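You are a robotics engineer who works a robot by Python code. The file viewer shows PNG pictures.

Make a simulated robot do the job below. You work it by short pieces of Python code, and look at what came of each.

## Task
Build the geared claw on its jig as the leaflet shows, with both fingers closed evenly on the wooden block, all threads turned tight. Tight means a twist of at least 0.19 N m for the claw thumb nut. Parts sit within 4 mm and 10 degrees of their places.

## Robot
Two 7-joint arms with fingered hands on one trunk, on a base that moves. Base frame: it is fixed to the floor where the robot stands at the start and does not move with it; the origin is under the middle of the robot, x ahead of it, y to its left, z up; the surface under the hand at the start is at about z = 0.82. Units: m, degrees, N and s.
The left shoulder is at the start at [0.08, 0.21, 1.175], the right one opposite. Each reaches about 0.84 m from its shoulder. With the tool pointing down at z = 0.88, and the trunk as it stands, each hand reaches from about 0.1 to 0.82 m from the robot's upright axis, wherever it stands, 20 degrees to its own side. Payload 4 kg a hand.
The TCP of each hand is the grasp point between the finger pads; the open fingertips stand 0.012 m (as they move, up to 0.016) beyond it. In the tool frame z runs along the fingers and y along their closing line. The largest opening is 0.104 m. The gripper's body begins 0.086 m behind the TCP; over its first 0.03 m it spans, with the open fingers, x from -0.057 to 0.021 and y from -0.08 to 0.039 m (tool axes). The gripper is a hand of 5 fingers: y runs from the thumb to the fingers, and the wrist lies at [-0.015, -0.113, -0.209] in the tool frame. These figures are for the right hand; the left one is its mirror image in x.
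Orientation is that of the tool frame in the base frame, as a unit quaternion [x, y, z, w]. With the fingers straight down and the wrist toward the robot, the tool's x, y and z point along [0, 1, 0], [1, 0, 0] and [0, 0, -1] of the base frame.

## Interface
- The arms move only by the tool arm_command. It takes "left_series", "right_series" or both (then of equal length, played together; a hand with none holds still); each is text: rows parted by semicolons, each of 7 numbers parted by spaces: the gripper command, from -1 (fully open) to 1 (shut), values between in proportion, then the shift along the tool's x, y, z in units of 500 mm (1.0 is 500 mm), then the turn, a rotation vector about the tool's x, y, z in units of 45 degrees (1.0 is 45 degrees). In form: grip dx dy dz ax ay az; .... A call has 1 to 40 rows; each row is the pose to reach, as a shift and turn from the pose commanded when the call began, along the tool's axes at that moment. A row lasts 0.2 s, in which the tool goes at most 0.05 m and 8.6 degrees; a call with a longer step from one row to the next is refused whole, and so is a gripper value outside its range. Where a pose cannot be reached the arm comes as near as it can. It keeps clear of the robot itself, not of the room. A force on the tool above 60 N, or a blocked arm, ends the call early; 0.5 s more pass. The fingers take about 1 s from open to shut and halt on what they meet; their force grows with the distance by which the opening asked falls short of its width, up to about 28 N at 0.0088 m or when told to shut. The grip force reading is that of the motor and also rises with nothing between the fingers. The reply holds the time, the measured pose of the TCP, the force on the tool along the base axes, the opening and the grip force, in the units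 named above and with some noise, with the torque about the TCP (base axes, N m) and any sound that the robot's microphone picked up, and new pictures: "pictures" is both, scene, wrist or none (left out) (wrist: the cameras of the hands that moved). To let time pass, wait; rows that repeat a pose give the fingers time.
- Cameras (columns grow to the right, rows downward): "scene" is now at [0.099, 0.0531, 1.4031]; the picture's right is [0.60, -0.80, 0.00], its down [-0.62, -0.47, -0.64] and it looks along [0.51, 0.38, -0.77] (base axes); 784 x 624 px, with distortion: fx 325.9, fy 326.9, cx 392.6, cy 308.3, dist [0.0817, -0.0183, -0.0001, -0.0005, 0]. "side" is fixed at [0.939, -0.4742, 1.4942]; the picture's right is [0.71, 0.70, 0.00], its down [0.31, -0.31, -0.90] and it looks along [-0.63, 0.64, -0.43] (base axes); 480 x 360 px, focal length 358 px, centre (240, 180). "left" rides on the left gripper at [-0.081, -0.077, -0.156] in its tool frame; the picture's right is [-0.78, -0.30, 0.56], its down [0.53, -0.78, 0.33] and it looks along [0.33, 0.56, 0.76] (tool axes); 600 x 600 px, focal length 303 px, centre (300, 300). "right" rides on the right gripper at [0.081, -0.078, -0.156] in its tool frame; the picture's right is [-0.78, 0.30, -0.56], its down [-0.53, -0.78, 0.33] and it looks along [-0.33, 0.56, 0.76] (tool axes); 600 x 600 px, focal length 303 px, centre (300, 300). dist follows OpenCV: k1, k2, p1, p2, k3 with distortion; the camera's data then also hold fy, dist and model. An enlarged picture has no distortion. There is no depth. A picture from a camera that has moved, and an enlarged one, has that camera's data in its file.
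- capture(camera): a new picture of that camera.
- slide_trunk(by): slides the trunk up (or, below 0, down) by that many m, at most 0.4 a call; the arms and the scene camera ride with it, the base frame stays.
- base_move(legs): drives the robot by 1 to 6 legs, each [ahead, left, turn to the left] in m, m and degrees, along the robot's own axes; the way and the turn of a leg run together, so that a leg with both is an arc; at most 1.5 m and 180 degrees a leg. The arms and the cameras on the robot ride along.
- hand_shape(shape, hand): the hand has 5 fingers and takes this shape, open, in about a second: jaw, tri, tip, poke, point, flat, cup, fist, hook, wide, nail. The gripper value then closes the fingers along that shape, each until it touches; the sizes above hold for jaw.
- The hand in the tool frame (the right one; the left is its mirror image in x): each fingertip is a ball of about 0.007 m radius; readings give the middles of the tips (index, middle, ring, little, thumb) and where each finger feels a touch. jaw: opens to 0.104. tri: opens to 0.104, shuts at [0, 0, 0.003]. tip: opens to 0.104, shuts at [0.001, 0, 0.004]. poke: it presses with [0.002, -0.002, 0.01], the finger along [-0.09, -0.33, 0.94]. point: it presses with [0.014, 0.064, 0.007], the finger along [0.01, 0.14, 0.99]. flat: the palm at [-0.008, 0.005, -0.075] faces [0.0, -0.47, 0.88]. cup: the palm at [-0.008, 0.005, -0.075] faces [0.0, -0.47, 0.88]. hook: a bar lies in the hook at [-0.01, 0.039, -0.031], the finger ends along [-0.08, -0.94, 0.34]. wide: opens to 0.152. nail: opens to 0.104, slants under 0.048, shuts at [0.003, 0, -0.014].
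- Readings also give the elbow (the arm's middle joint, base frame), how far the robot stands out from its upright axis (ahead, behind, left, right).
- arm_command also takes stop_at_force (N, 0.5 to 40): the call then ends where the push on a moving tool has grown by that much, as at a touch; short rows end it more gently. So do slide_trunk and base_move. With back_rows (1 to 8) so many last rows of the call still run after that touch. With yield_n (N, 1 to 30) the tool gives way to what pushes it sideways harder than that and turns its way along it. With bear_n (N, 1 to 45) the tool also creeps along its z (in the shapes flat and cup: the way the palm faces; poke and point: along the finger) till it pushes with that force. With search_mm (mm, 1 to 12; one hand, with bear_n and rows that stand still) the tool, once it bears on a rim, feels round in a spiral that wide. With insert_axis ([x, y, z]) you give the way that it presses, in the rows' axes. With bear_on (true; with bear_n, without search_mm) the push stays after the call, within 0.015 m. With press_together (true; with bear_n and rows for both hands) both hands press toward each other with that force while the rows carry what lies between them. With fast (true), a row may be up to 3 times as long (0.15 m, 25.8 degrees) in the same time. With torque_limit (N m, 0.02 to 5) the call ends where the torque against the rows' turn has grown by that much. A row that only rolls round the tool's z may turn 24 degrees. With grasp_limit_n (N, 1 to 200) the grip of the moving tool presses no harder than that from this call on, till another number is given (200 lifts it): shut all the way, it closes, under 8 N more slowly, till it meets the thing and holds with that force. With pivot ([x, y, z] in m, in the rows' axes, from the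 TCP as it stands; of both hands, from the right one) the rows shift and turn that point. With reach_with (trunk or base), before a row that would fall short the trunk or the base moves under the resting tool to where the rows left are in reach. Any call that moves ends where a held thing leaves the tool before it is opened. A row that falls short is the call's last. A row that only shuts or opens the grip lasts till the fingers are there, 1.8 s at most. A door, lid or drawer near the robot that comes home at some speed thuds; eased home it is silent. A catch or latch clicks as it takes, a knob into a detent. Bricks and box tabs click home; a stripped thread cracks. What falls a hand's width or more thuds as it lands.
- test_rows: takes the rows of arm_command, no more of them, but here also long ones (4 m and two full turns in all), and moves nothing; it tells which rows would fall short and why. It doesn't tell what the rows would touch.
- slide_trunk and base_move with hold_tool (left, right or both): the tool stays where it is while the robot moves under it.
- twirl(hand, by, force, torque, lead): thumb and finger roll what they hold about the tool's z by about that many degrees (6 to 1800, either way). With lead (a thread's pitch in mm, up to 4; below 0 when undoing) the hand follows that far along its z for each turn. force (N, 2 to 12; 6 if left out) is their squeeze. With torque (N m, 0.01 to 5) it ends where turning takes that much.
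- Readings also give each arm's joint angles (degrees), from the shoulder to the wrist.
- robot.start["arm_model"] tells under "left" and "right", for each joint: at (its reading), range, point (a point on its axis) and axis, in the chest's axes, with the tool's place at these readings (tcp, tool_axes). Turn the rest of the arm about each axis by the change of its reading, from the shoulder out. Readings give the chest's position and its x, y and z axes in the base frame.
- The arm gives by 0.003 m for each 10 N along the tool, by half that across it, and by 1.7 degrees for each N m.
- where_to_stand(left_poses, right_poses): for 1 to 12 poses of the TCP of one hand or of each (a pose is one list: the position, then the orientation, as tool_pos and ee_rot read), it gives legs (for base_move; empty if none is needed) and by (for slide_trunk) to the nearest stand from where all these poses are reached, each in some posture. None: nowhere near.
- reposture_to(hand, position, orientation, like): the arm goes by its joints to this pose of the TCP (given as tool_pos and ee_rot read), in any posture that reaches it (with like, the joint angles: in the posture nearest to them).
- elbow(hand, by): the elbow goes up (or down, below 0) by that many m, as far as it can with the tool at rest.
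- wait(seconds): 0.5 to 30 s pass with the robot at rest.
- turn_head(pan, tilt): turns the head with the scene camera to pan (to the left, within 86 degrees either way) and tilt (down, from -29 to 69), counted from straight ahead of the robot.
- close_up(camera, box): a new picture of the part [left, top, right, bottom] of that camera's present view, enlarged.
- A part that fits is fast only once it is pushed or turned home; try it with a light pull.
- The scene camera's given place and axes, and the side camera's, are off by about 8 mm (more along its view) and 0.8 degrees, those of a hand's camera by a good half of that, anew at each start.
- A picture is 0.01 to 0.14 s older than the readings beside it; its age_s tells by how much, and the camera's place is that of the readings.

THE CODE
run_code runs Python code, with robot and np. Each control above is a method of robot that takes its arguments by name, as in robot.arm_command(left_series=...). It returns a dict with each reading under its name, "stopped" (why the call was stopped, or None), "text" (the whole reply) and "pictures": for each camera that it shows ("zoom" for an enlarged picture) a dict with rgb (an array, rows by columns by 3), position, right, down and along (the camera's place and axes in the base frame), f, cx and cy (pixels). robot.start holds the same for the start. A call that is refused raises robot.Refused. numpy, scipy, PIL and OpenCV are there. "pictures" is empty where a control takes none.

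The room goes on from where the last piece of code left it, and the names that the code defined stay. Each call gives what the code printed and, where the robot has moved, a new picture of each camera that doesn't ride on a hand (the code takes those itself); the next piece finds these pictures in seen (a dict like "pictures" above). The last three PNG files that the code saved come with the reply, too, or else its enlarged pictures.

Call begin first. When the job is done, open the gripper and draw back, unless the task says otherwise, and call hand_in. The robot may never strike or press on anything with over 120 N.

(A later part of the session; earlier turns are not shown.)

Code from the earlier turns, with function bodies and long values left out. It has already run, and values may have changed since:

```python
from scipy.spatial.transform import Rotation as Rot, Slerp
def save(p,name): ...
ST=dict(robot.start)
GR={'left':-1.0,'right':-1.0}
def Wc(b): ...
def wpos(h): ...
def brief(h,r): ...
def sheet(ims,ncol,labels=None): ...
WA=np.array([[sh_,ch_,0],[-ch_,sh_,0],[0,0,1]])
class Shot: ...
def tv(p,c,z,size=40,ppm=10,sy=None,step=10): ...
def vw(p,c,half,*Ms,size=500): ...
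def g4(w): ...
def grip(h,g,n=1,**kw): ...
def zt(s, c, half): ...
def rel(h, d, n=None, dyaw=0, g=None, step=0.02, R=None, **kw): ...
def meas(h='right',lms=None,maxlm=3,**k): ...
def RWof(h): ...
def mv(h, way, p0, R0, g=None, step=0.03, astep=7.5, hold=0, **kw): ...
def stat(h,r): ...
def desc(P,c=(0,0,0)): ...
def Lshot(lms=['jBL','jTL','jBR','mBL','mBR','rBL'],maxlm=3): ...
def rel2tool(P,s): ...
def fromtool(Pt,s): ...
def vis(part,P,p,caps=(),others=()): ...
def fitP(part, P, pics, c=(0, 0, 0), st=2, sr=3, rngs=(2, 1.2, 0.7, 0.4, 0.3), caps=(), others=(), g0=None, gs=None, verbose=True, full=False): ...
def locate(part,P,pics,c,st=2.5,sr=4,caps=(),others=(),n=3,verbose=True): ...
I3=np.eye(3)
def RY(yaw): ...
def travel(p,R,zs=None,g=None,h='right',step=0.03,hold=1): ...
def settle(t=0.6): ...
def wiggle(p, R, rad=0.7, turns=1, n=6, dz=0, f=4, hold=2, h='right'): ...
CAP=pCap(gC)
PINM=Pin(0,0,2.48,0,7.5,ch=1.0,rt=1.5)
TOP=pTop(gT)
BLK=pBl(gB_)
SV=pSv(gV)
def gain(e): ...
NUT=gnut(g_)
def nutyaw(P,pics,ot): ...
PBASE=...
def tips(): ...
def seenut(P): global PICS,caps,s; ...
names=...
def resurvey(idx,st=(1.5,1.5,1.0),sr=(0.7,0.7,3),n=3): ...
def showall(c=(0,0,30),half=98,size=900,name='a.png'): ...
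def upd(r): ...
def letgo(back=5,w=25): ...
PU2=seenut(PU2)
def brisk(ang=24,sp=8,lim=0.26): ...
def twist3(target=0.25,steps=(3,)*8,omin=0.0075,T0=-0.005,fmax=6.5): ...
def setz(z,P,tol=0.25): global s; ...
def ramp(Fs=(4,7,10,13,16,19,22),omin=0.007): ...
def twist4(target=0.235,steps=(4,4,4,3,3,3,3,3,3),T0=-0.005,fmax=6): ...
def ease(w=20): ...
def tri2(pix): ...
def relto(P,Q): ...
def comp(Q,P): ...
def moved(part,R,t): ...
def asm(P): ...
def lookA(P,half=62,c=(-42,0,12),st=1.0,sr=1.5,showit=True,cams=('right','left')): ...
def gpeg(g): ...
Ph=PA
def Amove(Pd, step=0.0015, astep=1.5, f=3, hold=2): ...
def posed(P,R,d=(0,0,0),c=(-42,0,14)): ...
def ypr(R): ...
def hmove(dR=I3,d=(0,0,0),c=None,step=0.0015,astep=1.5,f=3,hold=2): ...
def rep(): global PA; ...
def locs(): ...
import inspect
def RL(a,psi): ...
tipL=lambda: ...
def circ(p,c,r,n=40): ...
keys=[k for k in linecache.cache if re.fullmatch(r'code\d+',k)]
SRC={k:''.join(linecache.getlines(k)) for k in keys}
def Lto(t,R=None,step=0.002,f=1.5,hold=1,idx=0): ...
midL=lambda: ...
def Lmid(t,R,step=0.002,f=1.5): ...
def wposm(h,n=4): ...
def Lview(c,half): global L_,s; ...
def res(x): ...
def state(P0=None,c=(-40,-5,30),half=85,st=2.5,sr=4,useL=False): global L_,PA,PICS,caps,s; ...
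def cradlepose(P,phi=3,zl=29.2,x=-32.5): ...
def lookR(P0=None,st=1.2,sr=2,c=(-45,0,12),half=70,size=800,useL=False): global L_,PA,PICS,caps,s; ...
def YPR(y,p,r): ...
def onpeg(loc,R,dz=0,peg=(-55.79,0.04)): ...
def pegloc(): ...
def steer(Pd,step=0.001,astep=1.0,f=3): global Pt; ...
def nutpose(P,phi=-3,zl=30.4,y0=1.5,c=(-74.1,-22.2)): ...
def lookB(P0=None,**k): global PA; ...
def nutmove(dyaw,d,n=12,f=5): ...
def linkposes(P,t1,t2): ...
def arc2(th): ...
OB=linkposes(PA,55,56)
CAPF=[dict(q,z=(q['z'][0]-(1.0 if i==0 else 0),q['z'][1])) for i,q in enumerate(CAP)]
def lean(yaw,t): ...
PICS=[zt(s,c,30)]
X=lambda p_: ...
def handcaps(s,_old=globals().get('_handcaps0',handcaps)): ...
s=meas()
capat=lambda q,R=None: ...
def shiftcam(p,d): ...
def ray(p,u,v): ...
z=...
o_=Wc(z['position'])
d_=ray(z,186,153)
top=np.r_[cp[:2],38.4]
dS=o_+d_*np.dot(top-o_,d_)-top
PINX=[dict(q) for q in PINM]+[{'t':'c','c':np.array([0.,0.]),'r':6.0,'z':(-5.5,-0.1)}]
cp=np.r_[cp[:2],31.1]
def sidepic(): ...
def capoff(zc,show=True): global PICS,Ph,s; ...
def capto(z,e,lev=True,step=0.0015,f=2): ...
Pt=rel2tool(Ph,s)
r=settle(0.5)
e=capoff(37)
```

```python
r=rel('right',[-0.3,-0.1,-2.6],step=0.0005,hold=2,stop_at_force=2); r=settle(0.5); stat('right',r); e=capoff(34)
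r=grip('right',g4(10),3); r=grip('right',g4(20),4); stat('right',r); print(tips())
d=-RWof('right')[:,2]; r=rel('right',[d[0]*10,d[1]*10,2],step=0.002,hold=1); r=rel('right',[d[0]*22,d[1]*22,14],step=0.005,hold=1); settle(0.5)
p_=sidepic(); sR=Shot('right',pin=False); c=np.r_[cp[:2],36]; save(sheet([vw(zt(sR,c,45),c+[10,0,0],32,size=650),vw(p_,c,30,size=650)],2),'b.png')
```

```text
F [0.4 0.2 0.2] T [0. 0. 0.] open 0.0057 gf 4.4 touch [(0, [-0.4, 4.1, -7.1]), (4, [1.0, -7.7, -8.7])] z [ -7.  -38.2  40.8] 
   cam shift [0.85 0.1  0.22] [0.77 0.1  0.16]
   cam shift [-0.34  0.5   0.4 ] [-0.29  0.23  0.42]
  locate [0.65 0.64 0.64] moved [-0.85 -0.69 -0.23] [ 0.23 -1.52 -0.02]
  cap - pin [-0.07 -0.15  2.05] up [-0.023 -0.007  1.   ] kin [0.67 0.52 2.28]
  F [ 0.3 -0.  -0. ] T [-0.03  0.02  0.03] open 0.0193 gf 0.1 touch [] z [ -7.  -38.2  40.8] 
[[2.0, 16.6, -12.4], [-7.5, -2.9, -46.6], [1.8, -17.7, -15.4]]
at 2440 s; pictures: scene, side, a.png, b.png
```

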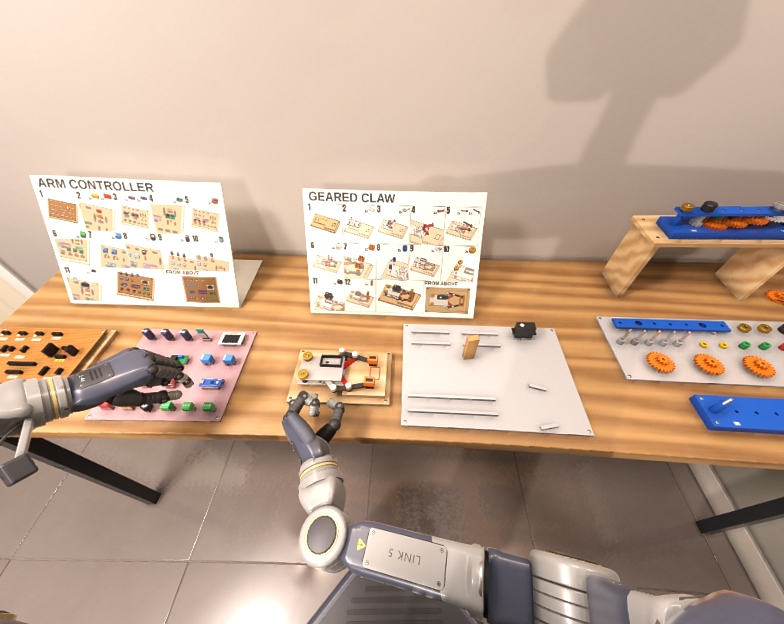

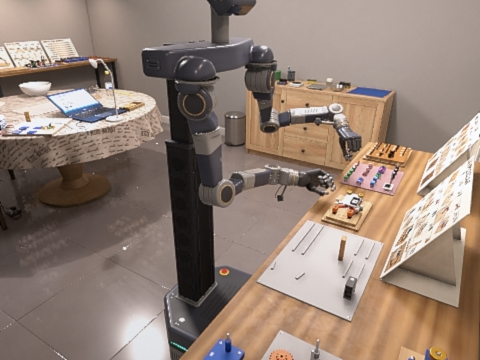

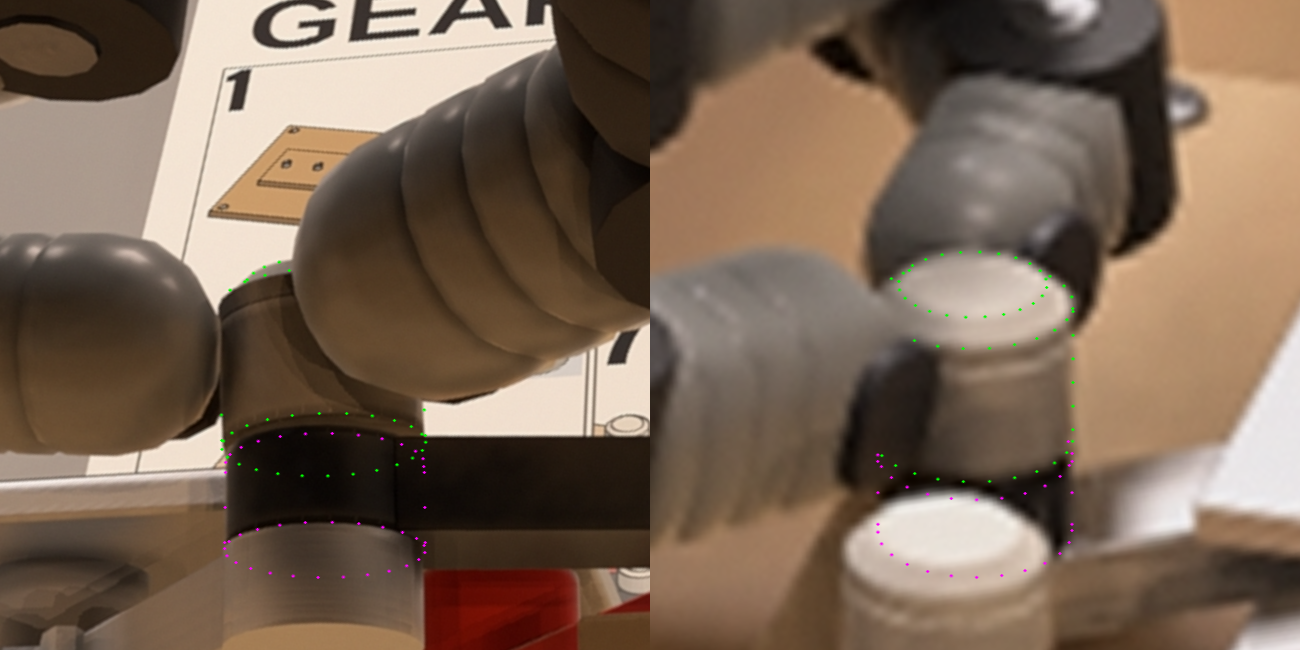

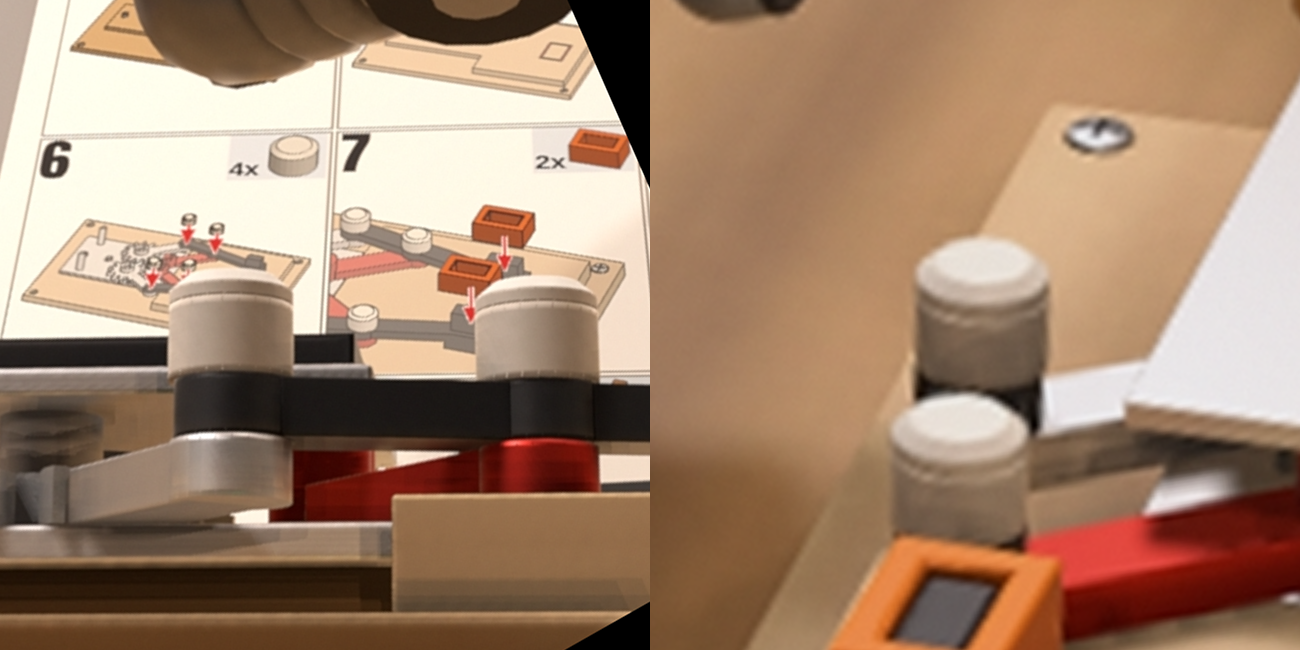

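```python
r=mv('right',[(wpos('right')+[10,-5,50],RWof('right')),(np.array([60,-55,115.]),lean(70,45)),(np.array([40,0,120.]),RY(45))],wpos('right'),RWof('right'),step=0.012,astep=5,hold=1); brief('right',r); print(ST['right_joint angles'])
r=upd(robot.hand_shape(shape='tri',hand='right')); GR['right']=-1; r=grip('right',g4(30),4)
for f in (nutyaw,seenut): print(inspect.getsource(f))
for k in keys:
    if 235<=int(k[4:])<=268: print('#',k); print(SRC[k][:520])
```

```text
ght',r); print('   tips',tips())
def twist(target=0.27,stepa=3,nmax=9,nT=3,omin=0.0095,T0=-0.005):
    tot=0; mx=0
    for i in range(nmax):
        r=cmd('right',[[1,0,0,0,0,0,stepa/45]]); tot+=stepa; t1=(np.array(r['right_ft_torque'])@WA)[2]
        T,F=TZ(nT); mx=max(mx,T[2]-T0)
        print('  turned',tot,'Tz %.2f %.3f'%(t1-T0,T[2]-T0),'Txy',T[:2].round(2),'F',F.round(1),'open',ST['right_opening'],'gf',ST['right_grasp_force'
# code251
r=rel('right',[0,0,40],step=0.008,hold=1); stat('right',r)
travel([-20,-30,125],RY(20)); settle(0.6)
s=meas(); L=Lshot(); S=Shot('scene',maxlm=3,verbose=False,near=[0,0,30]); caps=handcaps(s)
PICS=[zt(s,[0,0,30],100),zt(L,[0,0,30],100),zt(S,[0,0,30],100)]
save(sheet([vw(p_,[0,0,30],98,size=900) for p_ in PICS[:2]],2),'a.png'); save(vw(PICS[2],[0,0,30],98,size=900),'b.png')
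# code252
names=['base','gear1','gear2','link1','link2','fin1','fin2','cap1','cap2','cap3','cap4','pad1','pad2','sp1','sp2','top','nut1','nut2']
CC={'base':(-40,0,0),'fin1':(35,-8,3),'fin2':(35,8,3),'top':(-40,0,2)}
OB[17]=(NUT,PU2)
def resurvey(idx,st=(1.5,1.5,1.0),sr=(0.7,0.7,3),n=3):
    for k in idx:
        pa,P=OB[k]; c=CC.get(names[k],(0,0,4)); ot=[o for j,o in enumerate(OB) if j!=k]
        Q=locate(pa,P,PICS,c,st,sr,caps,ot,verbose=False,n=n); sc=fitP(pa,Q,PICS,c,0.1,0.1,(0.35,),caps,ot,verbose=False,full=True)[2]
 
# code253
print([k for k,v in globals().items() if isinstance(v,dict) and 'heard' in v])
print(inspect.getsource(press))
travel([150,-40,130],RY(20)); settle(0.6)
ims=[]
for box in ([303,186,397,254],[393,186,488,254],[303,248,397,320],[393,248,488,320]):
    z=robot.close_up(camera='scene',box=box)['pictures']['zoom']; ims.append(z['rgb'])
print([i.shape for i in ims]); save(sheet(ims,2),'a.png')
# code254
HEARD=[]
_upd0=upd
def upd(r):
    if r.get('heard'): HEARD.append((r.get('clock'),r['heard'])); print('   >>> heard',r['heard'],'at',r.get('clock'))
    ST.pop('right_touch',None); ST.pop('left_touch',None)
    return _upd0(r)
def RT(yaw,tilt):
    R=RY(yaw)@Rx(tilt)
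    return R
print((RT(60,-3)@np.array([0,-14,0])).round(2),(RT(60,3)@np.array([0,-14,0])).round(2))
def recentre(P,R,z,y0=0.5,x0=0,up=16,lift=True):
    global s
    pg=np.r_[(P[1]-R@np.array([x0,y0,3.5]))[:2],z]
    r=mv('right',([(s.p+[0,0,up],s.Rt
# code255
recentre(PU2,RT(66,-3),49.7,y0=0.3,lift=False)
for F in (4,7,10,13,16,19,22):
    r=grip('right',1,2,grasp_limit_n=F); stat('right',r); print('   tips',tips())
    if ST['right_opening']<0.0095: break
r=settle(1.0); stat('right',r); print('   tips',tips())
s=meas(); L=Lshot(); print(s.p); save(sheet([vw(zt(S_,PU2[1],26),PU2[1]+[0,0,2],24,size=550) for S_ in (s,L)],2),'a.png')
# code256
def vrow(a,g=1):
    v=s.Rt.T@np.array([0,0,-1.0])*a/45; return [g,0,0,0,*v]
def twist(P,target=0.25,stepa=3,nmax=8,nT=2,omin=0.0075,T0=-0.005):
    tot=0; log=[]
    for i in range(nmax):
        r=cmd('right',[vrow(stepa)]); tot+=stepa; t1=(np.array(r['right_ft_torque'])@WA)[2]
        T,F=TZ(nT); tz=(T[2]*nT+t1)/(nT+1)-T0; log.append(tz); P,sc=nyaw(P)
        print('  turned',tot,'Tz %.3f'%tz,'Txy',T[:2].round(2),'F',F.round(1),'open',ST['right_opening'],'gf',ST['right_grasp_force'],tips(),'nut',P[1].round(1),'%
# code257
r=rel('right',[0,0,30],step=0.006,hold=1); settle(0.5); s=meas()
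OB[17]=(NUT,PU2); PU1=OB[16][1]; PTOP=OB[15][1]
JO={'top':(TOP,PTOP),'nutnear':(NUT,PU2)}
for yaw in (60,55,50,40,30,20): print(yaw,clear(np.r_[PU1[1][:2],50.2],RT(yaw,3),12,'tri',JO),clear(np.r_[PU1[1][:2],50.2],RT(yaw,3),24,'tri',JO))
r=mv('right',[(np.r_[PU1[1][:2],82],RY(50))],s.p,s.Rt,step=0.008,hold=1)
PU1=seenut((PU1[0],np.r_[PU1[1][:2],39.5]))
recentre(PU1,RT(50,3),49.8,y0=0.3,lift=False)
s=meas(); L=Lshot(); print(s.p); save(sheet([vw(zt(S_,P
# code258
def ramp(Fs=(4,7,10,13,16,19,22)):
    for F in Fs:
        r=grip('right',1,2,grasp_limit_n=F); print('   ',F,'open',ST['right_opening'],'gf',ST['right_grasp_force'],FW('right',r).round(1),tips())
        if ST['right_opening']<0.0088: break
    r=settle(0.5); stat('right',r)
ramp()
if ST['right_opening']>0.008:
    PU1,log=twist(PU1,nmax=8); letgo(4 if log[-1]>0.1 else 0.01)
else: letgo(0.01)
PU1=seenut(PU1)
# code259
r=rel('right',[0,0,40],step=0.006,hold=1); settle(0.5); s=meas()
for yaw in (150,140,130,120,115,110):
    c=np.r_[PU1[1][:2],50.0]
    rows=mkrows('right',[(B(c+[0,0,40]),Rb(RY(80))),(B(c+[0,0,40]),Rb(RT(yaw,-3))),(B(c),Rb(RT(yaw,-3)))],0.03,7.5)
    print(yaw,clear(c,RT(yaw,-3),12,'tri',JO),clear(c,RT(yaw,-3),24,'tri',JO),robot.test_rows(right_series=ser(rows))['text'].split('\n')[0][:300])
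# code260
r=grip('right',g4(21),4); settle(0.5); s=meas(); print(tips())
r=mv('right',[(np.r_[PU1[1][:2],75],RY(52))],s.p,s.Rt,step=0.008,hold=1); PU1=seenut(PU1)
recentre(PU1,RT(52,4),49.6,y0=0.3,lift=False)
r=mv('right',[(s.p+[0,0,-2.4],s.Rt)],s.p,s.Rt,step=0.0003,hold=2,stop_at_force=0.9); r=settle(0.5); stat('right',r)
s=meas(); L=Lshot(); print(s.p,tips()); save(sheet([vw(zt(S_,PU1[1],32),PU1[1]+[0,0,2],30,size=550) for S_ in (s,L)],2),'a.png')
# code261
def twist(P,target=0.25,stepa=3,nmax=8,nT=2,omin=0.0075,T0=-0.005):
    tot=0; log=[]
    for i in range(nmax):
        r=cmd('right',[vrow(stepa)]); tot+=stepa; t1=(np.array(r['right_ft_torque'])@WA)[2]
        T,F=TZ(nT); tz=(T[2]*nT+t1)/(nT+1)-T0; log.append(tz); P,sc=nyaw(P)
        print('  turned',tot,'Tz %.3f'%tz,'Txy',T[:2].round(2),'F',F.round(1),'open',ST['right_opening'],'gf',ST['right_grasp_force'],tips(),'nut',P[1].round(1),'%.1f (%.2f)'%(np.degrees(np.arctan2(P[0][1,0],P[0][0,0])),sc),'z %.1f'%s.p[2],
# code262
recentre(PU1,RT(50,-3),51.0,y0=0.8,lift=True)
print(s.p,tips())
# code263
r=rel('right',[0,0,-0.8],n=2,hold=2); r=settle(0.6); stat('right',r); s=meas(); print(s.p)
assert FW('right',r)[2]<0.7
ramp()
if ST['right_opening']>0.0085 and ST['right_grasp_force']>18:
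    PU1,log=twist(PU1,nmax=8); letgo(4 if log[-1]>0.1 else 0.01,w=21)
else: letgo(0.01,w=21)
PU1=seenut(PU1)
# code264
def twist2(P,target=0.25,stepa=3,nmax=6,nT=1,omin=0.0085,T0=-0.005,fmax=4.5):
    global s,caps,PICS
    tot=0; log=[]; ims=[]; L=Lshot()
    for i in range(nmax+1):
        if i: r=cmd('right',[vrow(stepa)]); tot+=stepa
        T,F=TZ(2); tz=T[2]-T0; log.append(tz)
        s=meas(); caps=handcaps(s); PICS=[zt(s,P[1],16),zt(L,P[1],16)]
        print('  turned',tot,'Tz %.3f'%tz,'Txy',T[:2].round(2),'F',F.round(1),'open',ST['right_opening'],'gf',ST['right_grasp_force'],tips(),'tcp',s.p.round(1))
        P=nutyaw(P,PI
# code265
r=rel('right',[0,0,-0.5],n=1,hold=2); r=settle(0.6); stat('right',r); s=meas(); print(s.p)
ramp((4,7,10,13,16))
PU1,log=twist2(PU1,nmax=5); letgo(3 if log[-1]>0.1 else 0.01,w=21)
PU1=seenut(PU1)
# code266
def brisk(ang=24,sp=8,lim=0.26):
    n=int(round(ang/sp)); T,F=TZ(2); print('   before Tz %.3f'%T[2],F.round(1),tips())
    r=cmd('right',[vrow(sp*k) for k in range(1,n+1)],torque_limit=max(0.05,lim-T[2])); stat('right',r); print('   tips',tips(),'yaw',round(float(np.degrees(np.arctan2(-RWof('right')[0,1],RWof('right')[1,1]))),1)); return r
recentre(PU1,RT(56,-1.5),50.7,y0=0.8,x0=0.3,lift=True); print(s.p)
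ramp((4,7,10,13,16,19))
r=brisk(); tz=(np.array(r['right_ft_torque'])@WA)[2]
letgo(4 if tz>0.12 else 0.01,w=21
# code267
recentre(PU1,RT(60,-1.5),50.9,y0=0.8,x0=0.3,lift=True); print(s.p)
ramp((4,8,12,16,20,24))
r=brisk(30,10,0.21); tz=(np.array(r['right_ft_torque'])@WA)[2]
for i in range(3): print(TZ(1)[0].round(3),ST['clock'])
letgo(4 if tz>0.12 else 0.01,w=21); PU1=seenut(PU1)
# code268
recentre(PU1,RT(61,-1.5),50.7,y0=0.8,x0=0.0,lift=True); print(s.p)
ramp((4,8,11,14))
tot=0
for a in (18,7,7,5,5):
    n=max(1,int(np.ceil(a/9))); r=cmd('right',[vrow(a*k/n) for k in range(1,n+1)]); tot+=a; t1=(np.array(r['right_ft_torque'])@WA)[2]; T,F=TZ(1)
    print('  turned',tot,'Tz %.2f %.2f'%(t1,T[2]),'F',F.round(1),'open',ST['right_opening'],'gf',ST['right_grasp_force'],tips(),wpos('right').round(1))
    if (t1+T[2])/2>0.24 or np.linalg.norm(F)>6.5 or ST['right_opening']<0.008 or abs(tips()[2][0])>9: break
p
at 2448 s; pictures: scene, side
```

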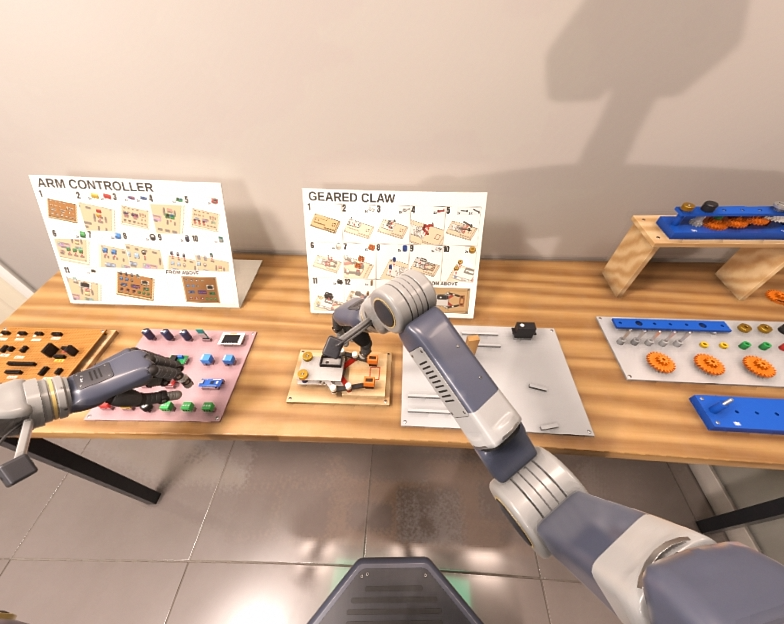

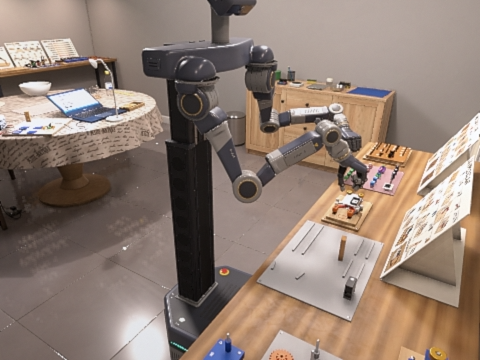

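```python
for k in keys:
    if int(k[4:])<300:
        for l in SRC[k].split('\n'):
            if 'twirl(' in l: print('#',k,l[:230])
travel([-45,30,100],RY(40)); settle(0.6); s=meas(); caps=handcaps(s); L_=Lshot(); print([o[0] for o in s.ob])
PICS=[zt(s,(-60,0,35),50),zt(L_,(-60,0,35),50)]
OB[10]=(CAP,(I3,np.r_[cp[:2],32.4])); resurvey([0,15,13,14,16,17],st=(1,1,0.7),sr=(0.7,0.7,2)); showall((-60,0,35),46)
```

```text
# code221 r=upd(robot.twirl(hand='right',by=360,force=6,torque=0.1,lead=1.0)); print({k:v for k,v in r.items() if k not in ('text','pictures') and not k.startswith('left')})
# code222     r=upd(robot.twirl(hand='right',by=by,**k)); print({k:v for k,v in r.items() if k not in ('text','pictures') and not k.startswith(('left','chest','trunk','robot','stands','head','right_joint','right_elbow','right_ee'))}); retur
right t=2449 W [-45.4  31.9 101.8] yaw 40.4 z [-0.008 -0.002 -1.   ] F [-1.  0.  1.] T [ 0.01 -0.01  0.02] open 0.0302 gf 0.0 | stop: None
['jBL', 'rBL', 'jTL']
  base at [ 0.39 -0.64 19.15] yaw -0.47 up [-0.003  0.004  1.   ] moved [ 0.1 -0.2  0.5] 0.59
   top at [ 0.9  -0.96 33.63] yaw -0.14 up [ 0.001 -0.011  1.   ] moved [ 0.8 -0.9  0. ] 0.50
   sp1 at [-72.76  23.55  17.66] yaw -9.47 up [0.026 0.052 0.998] moved [ 1.2  2.  -1.7] 0.94
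   sp2 at [-74.49 -22.04  19.41] yaw -2.41 up [-0.004  0.005  1.   ] moved [-0.4  0.8  0.2] 0.86
  nut1 at [-73.55  21.75  39.36] yaw -4.33 up [-0.015  0.001  1.   ] moved [ 0.1  0.2 -0. ] 0.76
  nut2 at [-73.81 -22.22  39.33] yaw 32.94 up [-0.013 -0.003  1.   ] moved [ 0.2  0.2 -0. ] 0.77
at 2450 s; pictures: scene, side, a.png
```

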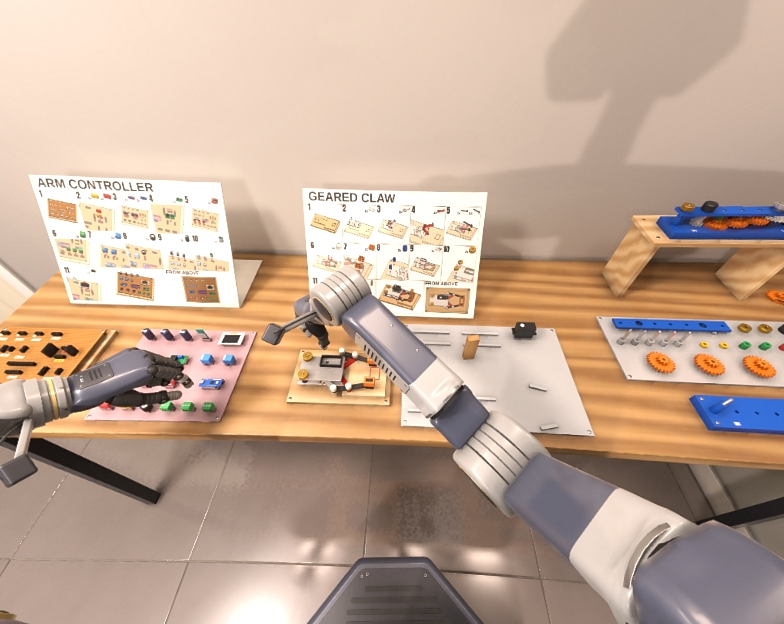

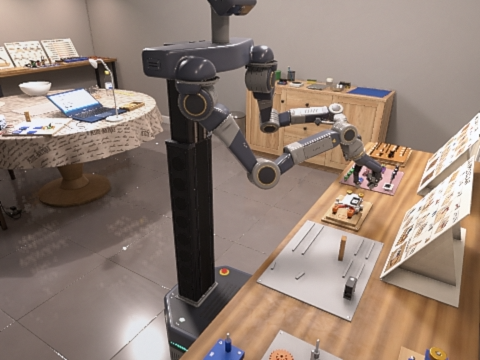

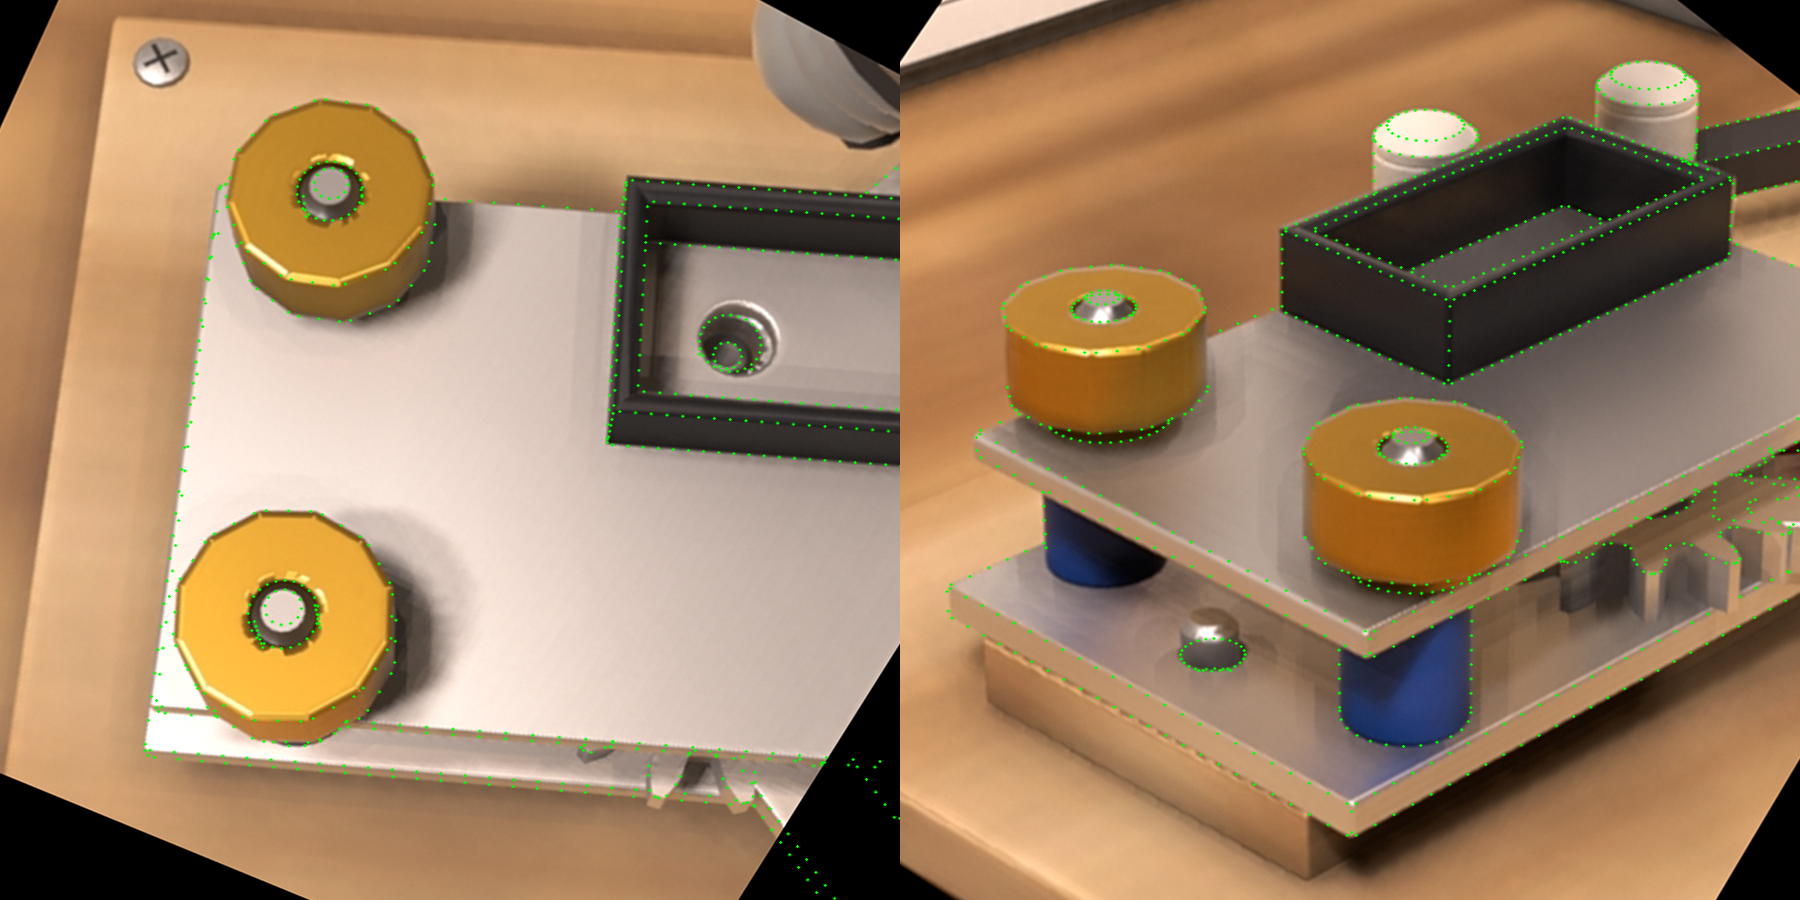

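```python
ims=[]
for k in (16,17):
    P=OB[k][1]; ps=[zt(s,P[1],16),zt(L_,P[1],16)]; Q=nutyaw(P,ps,[]); OB[k]=(NUT,Q)
    ims+=[vw(p_,Q[1]+[0,0,4],15,vis(NUT,Q,p_,caps),size=500) for p_ in ps]+[tv(ps[0],Q[1][:2],48.5,size=26,ppm=19,step=50)]
save(sheet(ims,3),'a.png')
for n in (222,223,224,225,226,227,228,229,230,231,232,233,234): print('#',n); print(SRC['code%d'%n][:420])
```

```text
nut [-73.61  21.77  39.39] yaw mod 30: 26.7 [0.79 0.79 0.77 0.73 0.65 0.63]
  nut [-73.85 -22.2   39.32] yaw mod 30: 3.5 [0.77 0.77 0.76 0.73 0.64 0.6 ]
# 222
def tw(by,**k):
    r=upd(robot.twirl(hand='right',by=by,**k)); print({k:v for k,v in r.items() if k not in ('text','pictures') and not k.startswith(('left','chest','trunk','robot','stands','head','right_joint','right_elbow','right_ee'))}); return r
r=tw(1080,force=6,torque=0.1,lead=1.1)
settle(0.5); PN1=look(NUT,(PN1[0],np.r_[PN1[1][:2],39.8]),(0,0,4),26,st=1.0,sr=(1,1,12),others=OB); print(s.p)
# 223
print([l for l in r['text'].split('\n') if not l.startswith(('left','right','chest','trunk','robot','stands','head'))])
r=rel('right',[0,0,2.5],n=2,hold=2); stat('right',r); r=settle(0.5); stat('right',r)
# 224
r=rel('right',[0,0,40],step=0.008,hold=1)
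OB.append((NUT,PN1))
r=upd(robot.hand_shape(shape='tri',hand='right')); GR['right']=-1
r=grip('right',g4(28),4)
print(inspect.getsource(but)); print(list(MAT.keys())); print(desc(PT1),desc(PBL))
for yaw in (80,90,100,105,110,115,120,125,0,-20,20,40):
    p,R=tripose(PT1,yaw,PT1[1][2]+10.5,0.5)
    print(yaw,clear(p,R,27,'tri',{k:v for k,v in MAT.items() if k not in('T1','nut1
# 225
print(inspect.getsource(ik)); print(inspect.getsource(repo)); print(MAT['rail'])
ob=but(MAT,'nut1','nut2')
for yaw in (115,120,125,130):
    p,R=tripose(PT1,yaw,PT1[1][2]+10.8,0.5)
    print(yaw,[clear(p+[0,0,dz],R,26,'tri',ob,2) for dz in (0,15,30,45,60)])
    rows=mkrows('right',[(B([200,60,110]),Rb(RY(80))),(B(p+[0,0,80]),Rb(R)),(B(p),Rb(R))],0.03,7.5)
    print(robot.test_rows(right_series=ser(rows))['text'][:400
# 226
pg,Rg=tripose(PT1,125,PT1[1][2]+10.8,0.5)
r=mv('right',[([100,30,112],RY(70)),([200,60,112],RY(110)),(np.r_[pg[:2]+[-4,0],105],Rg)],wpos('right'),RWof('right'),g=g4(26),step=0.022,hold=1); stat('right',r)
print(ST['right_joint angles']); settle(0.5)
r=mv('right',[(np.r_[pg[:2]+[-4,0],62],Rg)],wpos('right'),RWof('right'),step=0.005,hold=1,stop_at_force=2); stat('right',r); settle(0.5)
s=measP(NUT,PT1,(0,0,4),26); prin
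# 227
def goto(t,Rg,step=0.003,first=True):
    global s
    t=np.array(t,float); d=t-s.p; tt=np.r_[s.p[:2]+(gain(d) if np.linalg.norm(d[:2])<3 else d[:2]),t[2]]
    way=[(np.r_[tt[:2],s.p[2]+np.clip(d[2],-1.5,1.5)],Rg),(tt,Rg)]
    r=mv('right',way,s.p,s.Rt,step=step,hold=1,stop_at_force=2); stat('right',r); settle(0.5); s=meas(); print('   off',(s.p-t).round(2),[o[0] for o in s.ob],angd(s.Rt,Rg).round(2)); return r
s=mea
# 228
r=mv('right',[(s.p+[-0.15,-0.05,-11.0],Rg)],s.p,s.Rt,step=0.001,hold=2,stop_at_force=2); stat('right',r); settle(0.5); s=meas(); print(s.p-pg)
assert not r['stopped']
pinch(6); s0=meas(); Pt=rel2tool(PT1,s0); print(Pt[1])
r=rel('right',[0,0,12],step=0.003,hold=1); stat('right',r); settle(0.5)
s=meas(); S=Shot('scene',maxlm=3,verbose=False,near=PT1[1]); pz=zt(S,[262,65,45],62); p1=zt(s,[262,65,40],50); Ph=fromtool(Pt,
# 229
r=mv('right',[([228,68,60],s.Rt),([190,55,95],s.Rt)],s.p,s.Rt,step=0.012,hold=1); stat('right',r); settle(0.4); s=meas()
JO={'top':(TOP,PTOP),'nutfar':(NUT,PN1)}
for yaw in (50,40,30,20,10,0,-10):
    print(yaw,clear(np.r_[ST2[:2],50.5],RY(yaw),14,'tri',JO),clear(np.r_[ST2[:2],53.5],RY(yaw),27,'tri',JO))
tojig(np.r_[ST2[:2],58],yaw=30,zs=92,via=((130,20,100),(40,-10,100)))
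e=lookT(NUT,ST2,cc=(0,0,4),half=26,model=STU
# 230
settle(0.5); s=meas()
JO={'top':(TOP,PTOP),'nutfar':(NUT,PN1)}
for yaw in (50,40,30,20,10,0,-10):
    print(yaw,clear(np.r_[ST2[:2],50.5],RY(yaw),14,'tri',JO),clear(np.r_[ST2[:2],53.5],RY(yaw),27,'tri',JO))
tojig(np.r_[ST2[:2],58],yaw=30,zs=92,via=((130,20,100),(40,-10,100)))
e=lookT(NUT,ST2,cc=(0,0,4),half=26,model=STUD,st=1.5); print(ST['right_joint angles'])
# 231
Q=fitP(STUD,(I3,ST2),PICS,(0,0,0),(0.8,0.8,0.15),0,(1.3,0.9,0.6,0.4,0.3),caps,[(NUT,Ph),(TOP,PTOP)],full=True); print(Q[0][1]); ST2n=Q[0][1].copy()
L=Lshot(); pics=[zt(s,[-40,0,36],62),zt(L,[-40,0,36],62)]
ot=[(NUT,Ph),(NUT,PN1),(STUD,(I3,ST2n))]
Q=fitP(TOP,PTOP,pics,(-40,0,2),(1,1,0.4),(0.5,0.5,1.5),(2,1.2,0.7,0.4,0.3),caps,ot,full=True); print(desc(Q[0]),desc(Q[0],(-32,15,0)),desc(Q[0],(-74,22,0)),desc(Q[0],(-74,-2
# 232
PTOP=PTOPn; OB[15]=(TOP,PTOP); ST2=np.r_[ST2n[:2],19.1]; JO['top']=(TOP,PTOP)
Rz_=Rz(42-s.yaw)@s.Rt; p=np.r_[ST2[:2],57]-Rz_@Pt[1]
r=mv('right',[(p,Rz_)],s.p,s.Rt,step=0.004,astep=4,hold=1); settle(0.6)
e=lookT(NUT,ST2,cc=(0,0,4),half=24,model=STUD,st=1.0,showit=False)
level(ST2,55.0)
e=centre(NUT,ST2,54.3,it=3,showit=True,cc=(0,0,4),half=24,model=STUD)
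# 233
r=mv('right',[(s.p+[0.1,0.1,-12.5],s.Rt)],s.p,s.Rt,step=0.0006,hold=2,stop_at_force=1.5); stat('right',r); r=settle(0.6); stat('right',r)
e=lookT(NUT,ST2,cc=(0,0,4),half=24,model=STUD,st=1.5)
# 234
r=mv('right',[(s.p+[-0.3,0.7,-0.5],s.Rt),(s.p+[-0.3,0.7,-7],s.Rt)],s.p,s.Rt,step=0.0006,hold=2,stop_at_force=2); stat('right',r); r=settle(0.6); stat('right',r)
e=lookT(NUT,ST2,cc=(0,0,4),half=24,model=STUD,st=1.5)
at 2450 s; pictures: a.png
```

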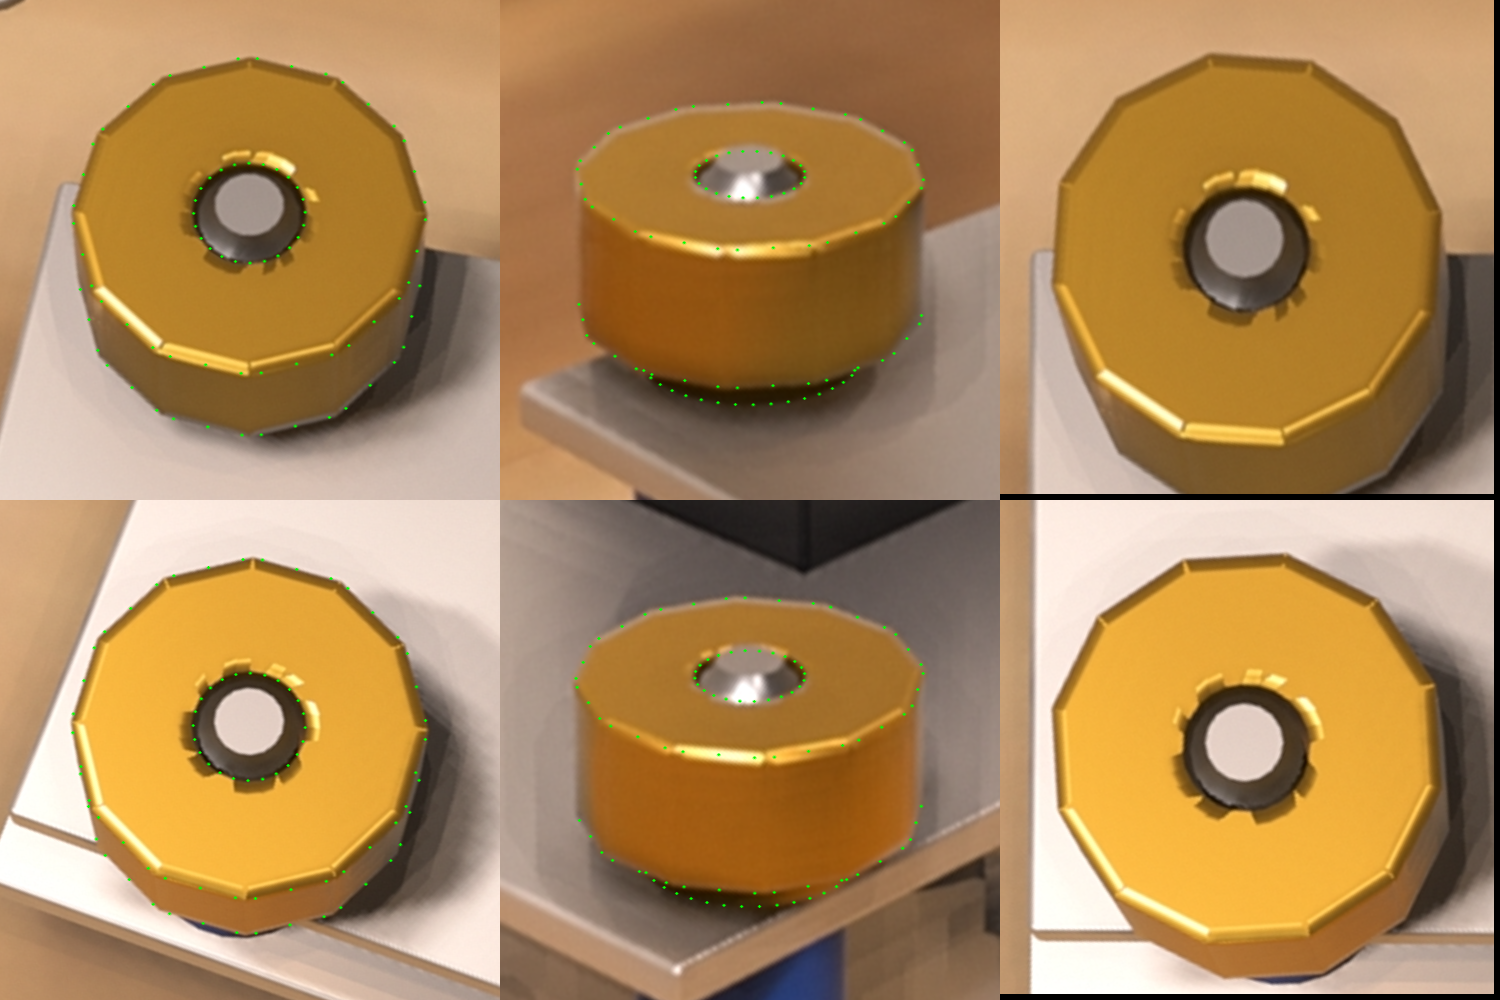

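```python
print(names); print([desc(o[1]) for o in OB[14:]])
print(SV); print(BLK); print(NUT); print(TOP)
pR=robot.capture(camera='right')['pictures']; pL=robot.capture(camera='left')['pictures']; pS=robot.capture(camera='scene')['pictures']
save(pR['right'],'a.png'); save(pL['left'],'b.png'); save(pS['scene'],'c.png')
import os; print([f for f in os.listdir('.') if f.endswith('.png')])
```

```text
['base', 'gear1', 'gear2', 'link1', 'link2', 'fin1', 'fin2', 'cap1', 'cap2', 'cap3', 'cap4', 'pad1', 'pad2', 'sp1', 'sp2', 'top', 'nut1', 'nut2']
['at [-74.49 -22.04  19.41] yaw -2.41 up [-0.004  0.005  1.   ]', 'at [ 0.9  -0.96 33.63] yaw -0.14 up [ 0.001 -0.011  1.   ]', 'at [-73.61  21.77  39.39] yaw -3.35 up [-0.003 -0.004  1.   ]', 'at [-73.85 -22.2   39.32] yaw 3.51 up [-0.005 -0.002  1.   ]']
[{'t': 'p', 'p': array([[-10.0336,  -9.486 ],
       [ 29.9239,  -9.486 ],
       [ 29.9239,   9.486 ],
       [-10.0336,   9.486 ]]), 'z': (0, np.float64(36.08707959593419)), 'step': 2}, {'t': 'p', 'p': array([[-16.7597,  -9.1775],
       [-10.0336,  -9.1775],
       [-10.0336,   9.1775],
       [-16.7597,   9.1775]]), 'z': (np.float64(12.629778984157133), np.float64(14.7933319893024))}, {'t': 'p', 'p': array([[29.9239, -9.1775],
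       [36.65  , -9.1775],
       [36.65  ,  9.1775],
       [29.9239,  9.1775]]), 'z': (np.float64(12.629778984157133), np.float64(14.7933319893024))}, {'t': 'c', 'c': array([0., 0.]), 'r': np.float64(4.551828250175782), 'z': (np.float64(36.08707959593419), np.float64(36.18707959593419)), 'bot': False, 'side': False}]
[{'t': 'p', 'p': array([[-11.977 ,  -6.6797],
       [ 11.977 ,  -6.6797],
       [ 11.977 ,   6.6797],
       [-11.977 ,   6.6797]]), 'z': (0, np.float64(74.97908033195927)), 'step': 2}]
[{'t': 'p', 'p': array([[ 10.1294,   2.7142],
       [  7.4153,   7.4153],
       [  2.7142,  10.1294],
       [ -2.7142,  10.1294],
       [ -7.4153,   7.4153],
       [-10.1294,   2.7142],
       [-10.1294,  -2.7142],
       [ -7.4153,  -7.4153],
       [ -2.7142, -10.1294],
       [  2.7142, -10.1294],
       [  7.4153,  -7.4153],
       [ 10.1294,  -2.7142]]), 'z': (0, np.float64(9.019242636245302)), 'side': False}, {'t': 'c', 'c': array([0., 0.]), 'r': np.float64(3.2859429350321636), 'z': (0, np.float64(9.019242636245302)), 'neg': True, 'bot': False}, {'t': 'c', 'c': array([0., 0.]), 'r': np.float64(6.782301555023955), 'z': (np.float64(-2.9463363993265497), 0), 'top': False, 'side': False, 'n': 40}]
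[{'t': 'p', 'p': array([[-87.446 , -28.3098],
       [  4.4079, -28.3098],
       [  4.4079,  28.3098],
       [-87.446 ,  28.3098]]), 'z': (0, np.float64(2.711571810833334)), 'step': 2.5}, {'t': 'c', 'c': array([-74.,  22.]), 'r': np.float64(3.426586699165564), 'z': (0, np.float64(2.711571810833334)), 'neg': True, 'bot': False}, {'t': 'c', 'c': array([-74., -22.]), 'r': np.float64(3.426586699165564), 'z': (0, np.float64(2.711571810833334)), 'neg': True, 'bot': False}, {'t': 'c', 'c': array([-32.,  15.]), 'r': 4.1, 'z': (0, np.float64(2.711571810833334)), 'neg': True, 'bot': False}, {'t': 'p', 'p': array([[-45.0006,   2.1531],
       [  0.7685,   2.1531],
       [  0.7685,  27.2014],
       [-45.0006,  27.2014]]), 'z': (np.float64(2.711571810833334), np.float64(12.465978618548052))}, {'t': 'p', 'p': array([[-42.751 ,   4.4027],
       [ -1.4812,   4.4027],
       [ -1.4812,  24.9518],
       [-42.751 ,  24.9518]]), 'z': (np.float64(2.711571810833334), np.float64(12.475978618548051)), 'neg': True, 'side': False}]
['a.png', 'c.png', 'b.png']
at 2450 s; pictures: a.png, b.png, c.png
```

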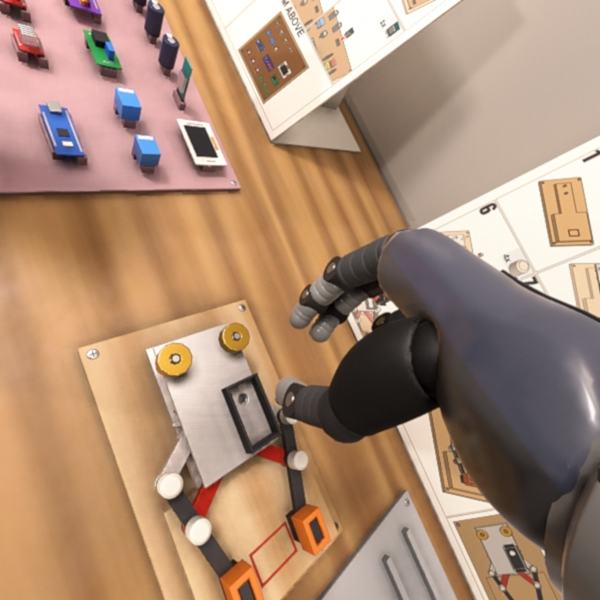

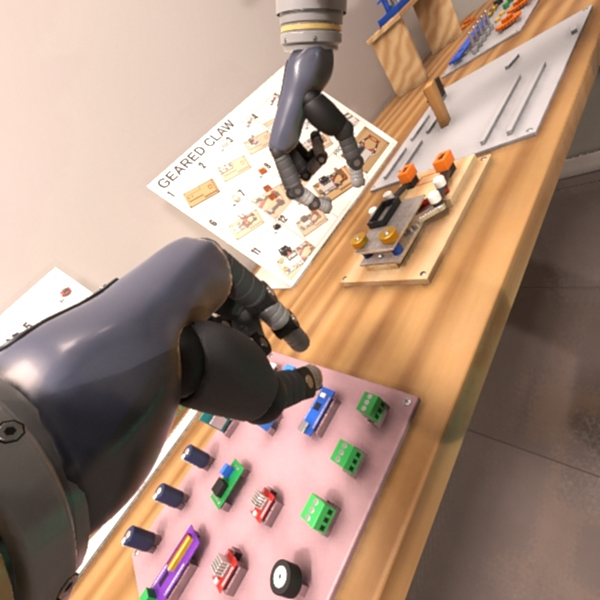

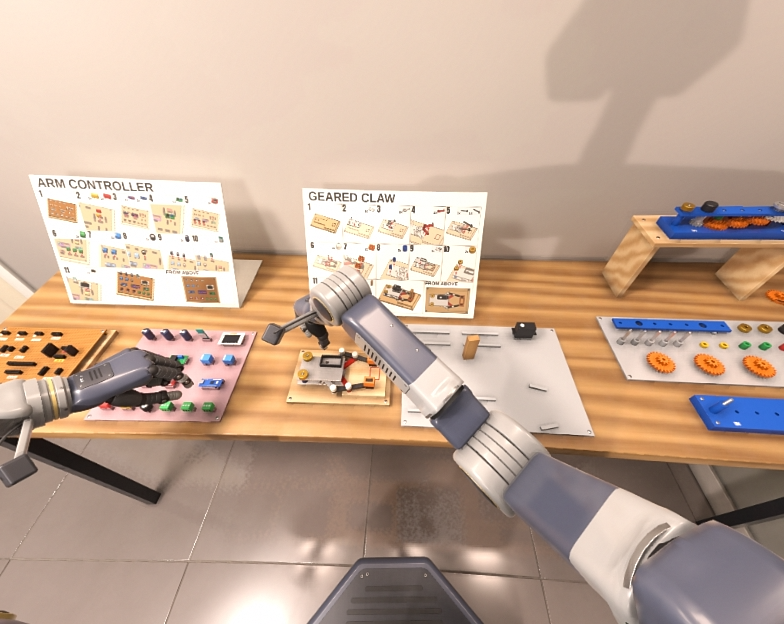

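```python
ks=sorted(SRC,key=lambda k:int(''.join(c for c in k if c.isdigit()) or 0))
print('before mishap: near',desc(PU2),' base',desc(PBASE))
res={16:[],17:[]}
for k,(pp,yw) in enumerate((((-50,10,100),40),((-45,25,98),20),((-70,25,98),55))):
    travel(pp,RY(yw)); settle(0.6); s=meas(); caps=handcaps(s); L=Lshot()
    for j in (16,17):
        P=OB[j][1]; PICS=[zt(s,P[1],20)]; Q=nutyaw(P,PICS,[]); res[j].append(np.degrees(np.arctan2(Q[0][1,0],Q[0][0,0])))
    PICS=[zt(s,[-45,0,36],55)]; Q=fitP(TOP,OB[15][1],PICS,(-40,0,2),(0.8,0.8,0.3),(0.3,0.3,2),(1.2,0.8,0.5,0.35),caps,OB[16:],verbose=False); print('   top',desc(Q))
print({j:np.round((np.array(v)+15)%30-15,1) for j,v in res.items()})
```

```text
before mishap: near at [-74.86 -21.9   39.39] yaw 28.59 up [-0.004 -0.005  1.   ]  base at [ 0.44  0.12 19.1 ] yaw -0.13 up [0.    0.003 1.   ]
right t=2451 W [-48.4   9.5  98.6] yaw 39.9 z [ 0.003 -0.002 -1.   ] F [ 0.4 -0.7 -0.3] T [-0.    0.03  0.02] open 0.0302 gf 0.1 | stop: None
  nut [-73.64  21.75  39.33] yaw mod 30: 25.7 [0.86 0.85 0.84 0.74 0.69 0.59]
  nut [-73.88 -22.22  39.31] yaw mod 30: 3.7 [0.88 0.88 0.87 0.86 0.64 0.57]
   top at [ 0.78 -1.4  34.01] yaw -0.43 up [-0.001 -0.014  1.   ]
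right t=2452 W [-44.7  26.2  99.1] yaw 19.8 z [-0.     0.006 -1.   ] F [ 0.5 -0.4  0.6] T [-0.01  0.    0.  ] open 0.0302 gf 0.0 | stop: None
  nut [-73.63  21.78  39.32] yaw mod 30: 25.5 [0.87 0.87 0.86 0.79 0.7  0.58]
  nut [-73.88 -22.19  39.29] yaw mod 30: 3.8 [0.87 0.87 0.86 0.83 0.63 0.6 ]
   top at [ 0.67 -1.28 34.12] yaw -0.39 up [-0.005 -0.016  1.   ]
right t=2454 W [-71.5  23.7  97.3] yaw 55.4 z [ 0.    -0.004 -1.   ] F [-0.  -0.1 -1.1] T [-0.01  0.    0.  ] open 0.0302 gf 0.0 | stop: None
  nut [-73.65  21.75  39.33] yaw mod 30: 25.6 [0.88 0.87 0.84 0.75 0.67 0.58]
  nut [-73.88 -22.2   39.3 ] yaw mod 30: 2.7 [0.88 0.87 0.85 0.81 0.67 0.6 ]
   top at [ 0.78 -1.22 34.11] yaw -0.34 up [-0.   -0.02  1.  ]
{16: array([-4.3, -4.5, -4.4]), 17: array([3.7, 3.8, 2.7])}
at 2455 s; pictures: scene, side, 7778_zoom.png, 7779_zoom.png, 7780_zoom.png
```

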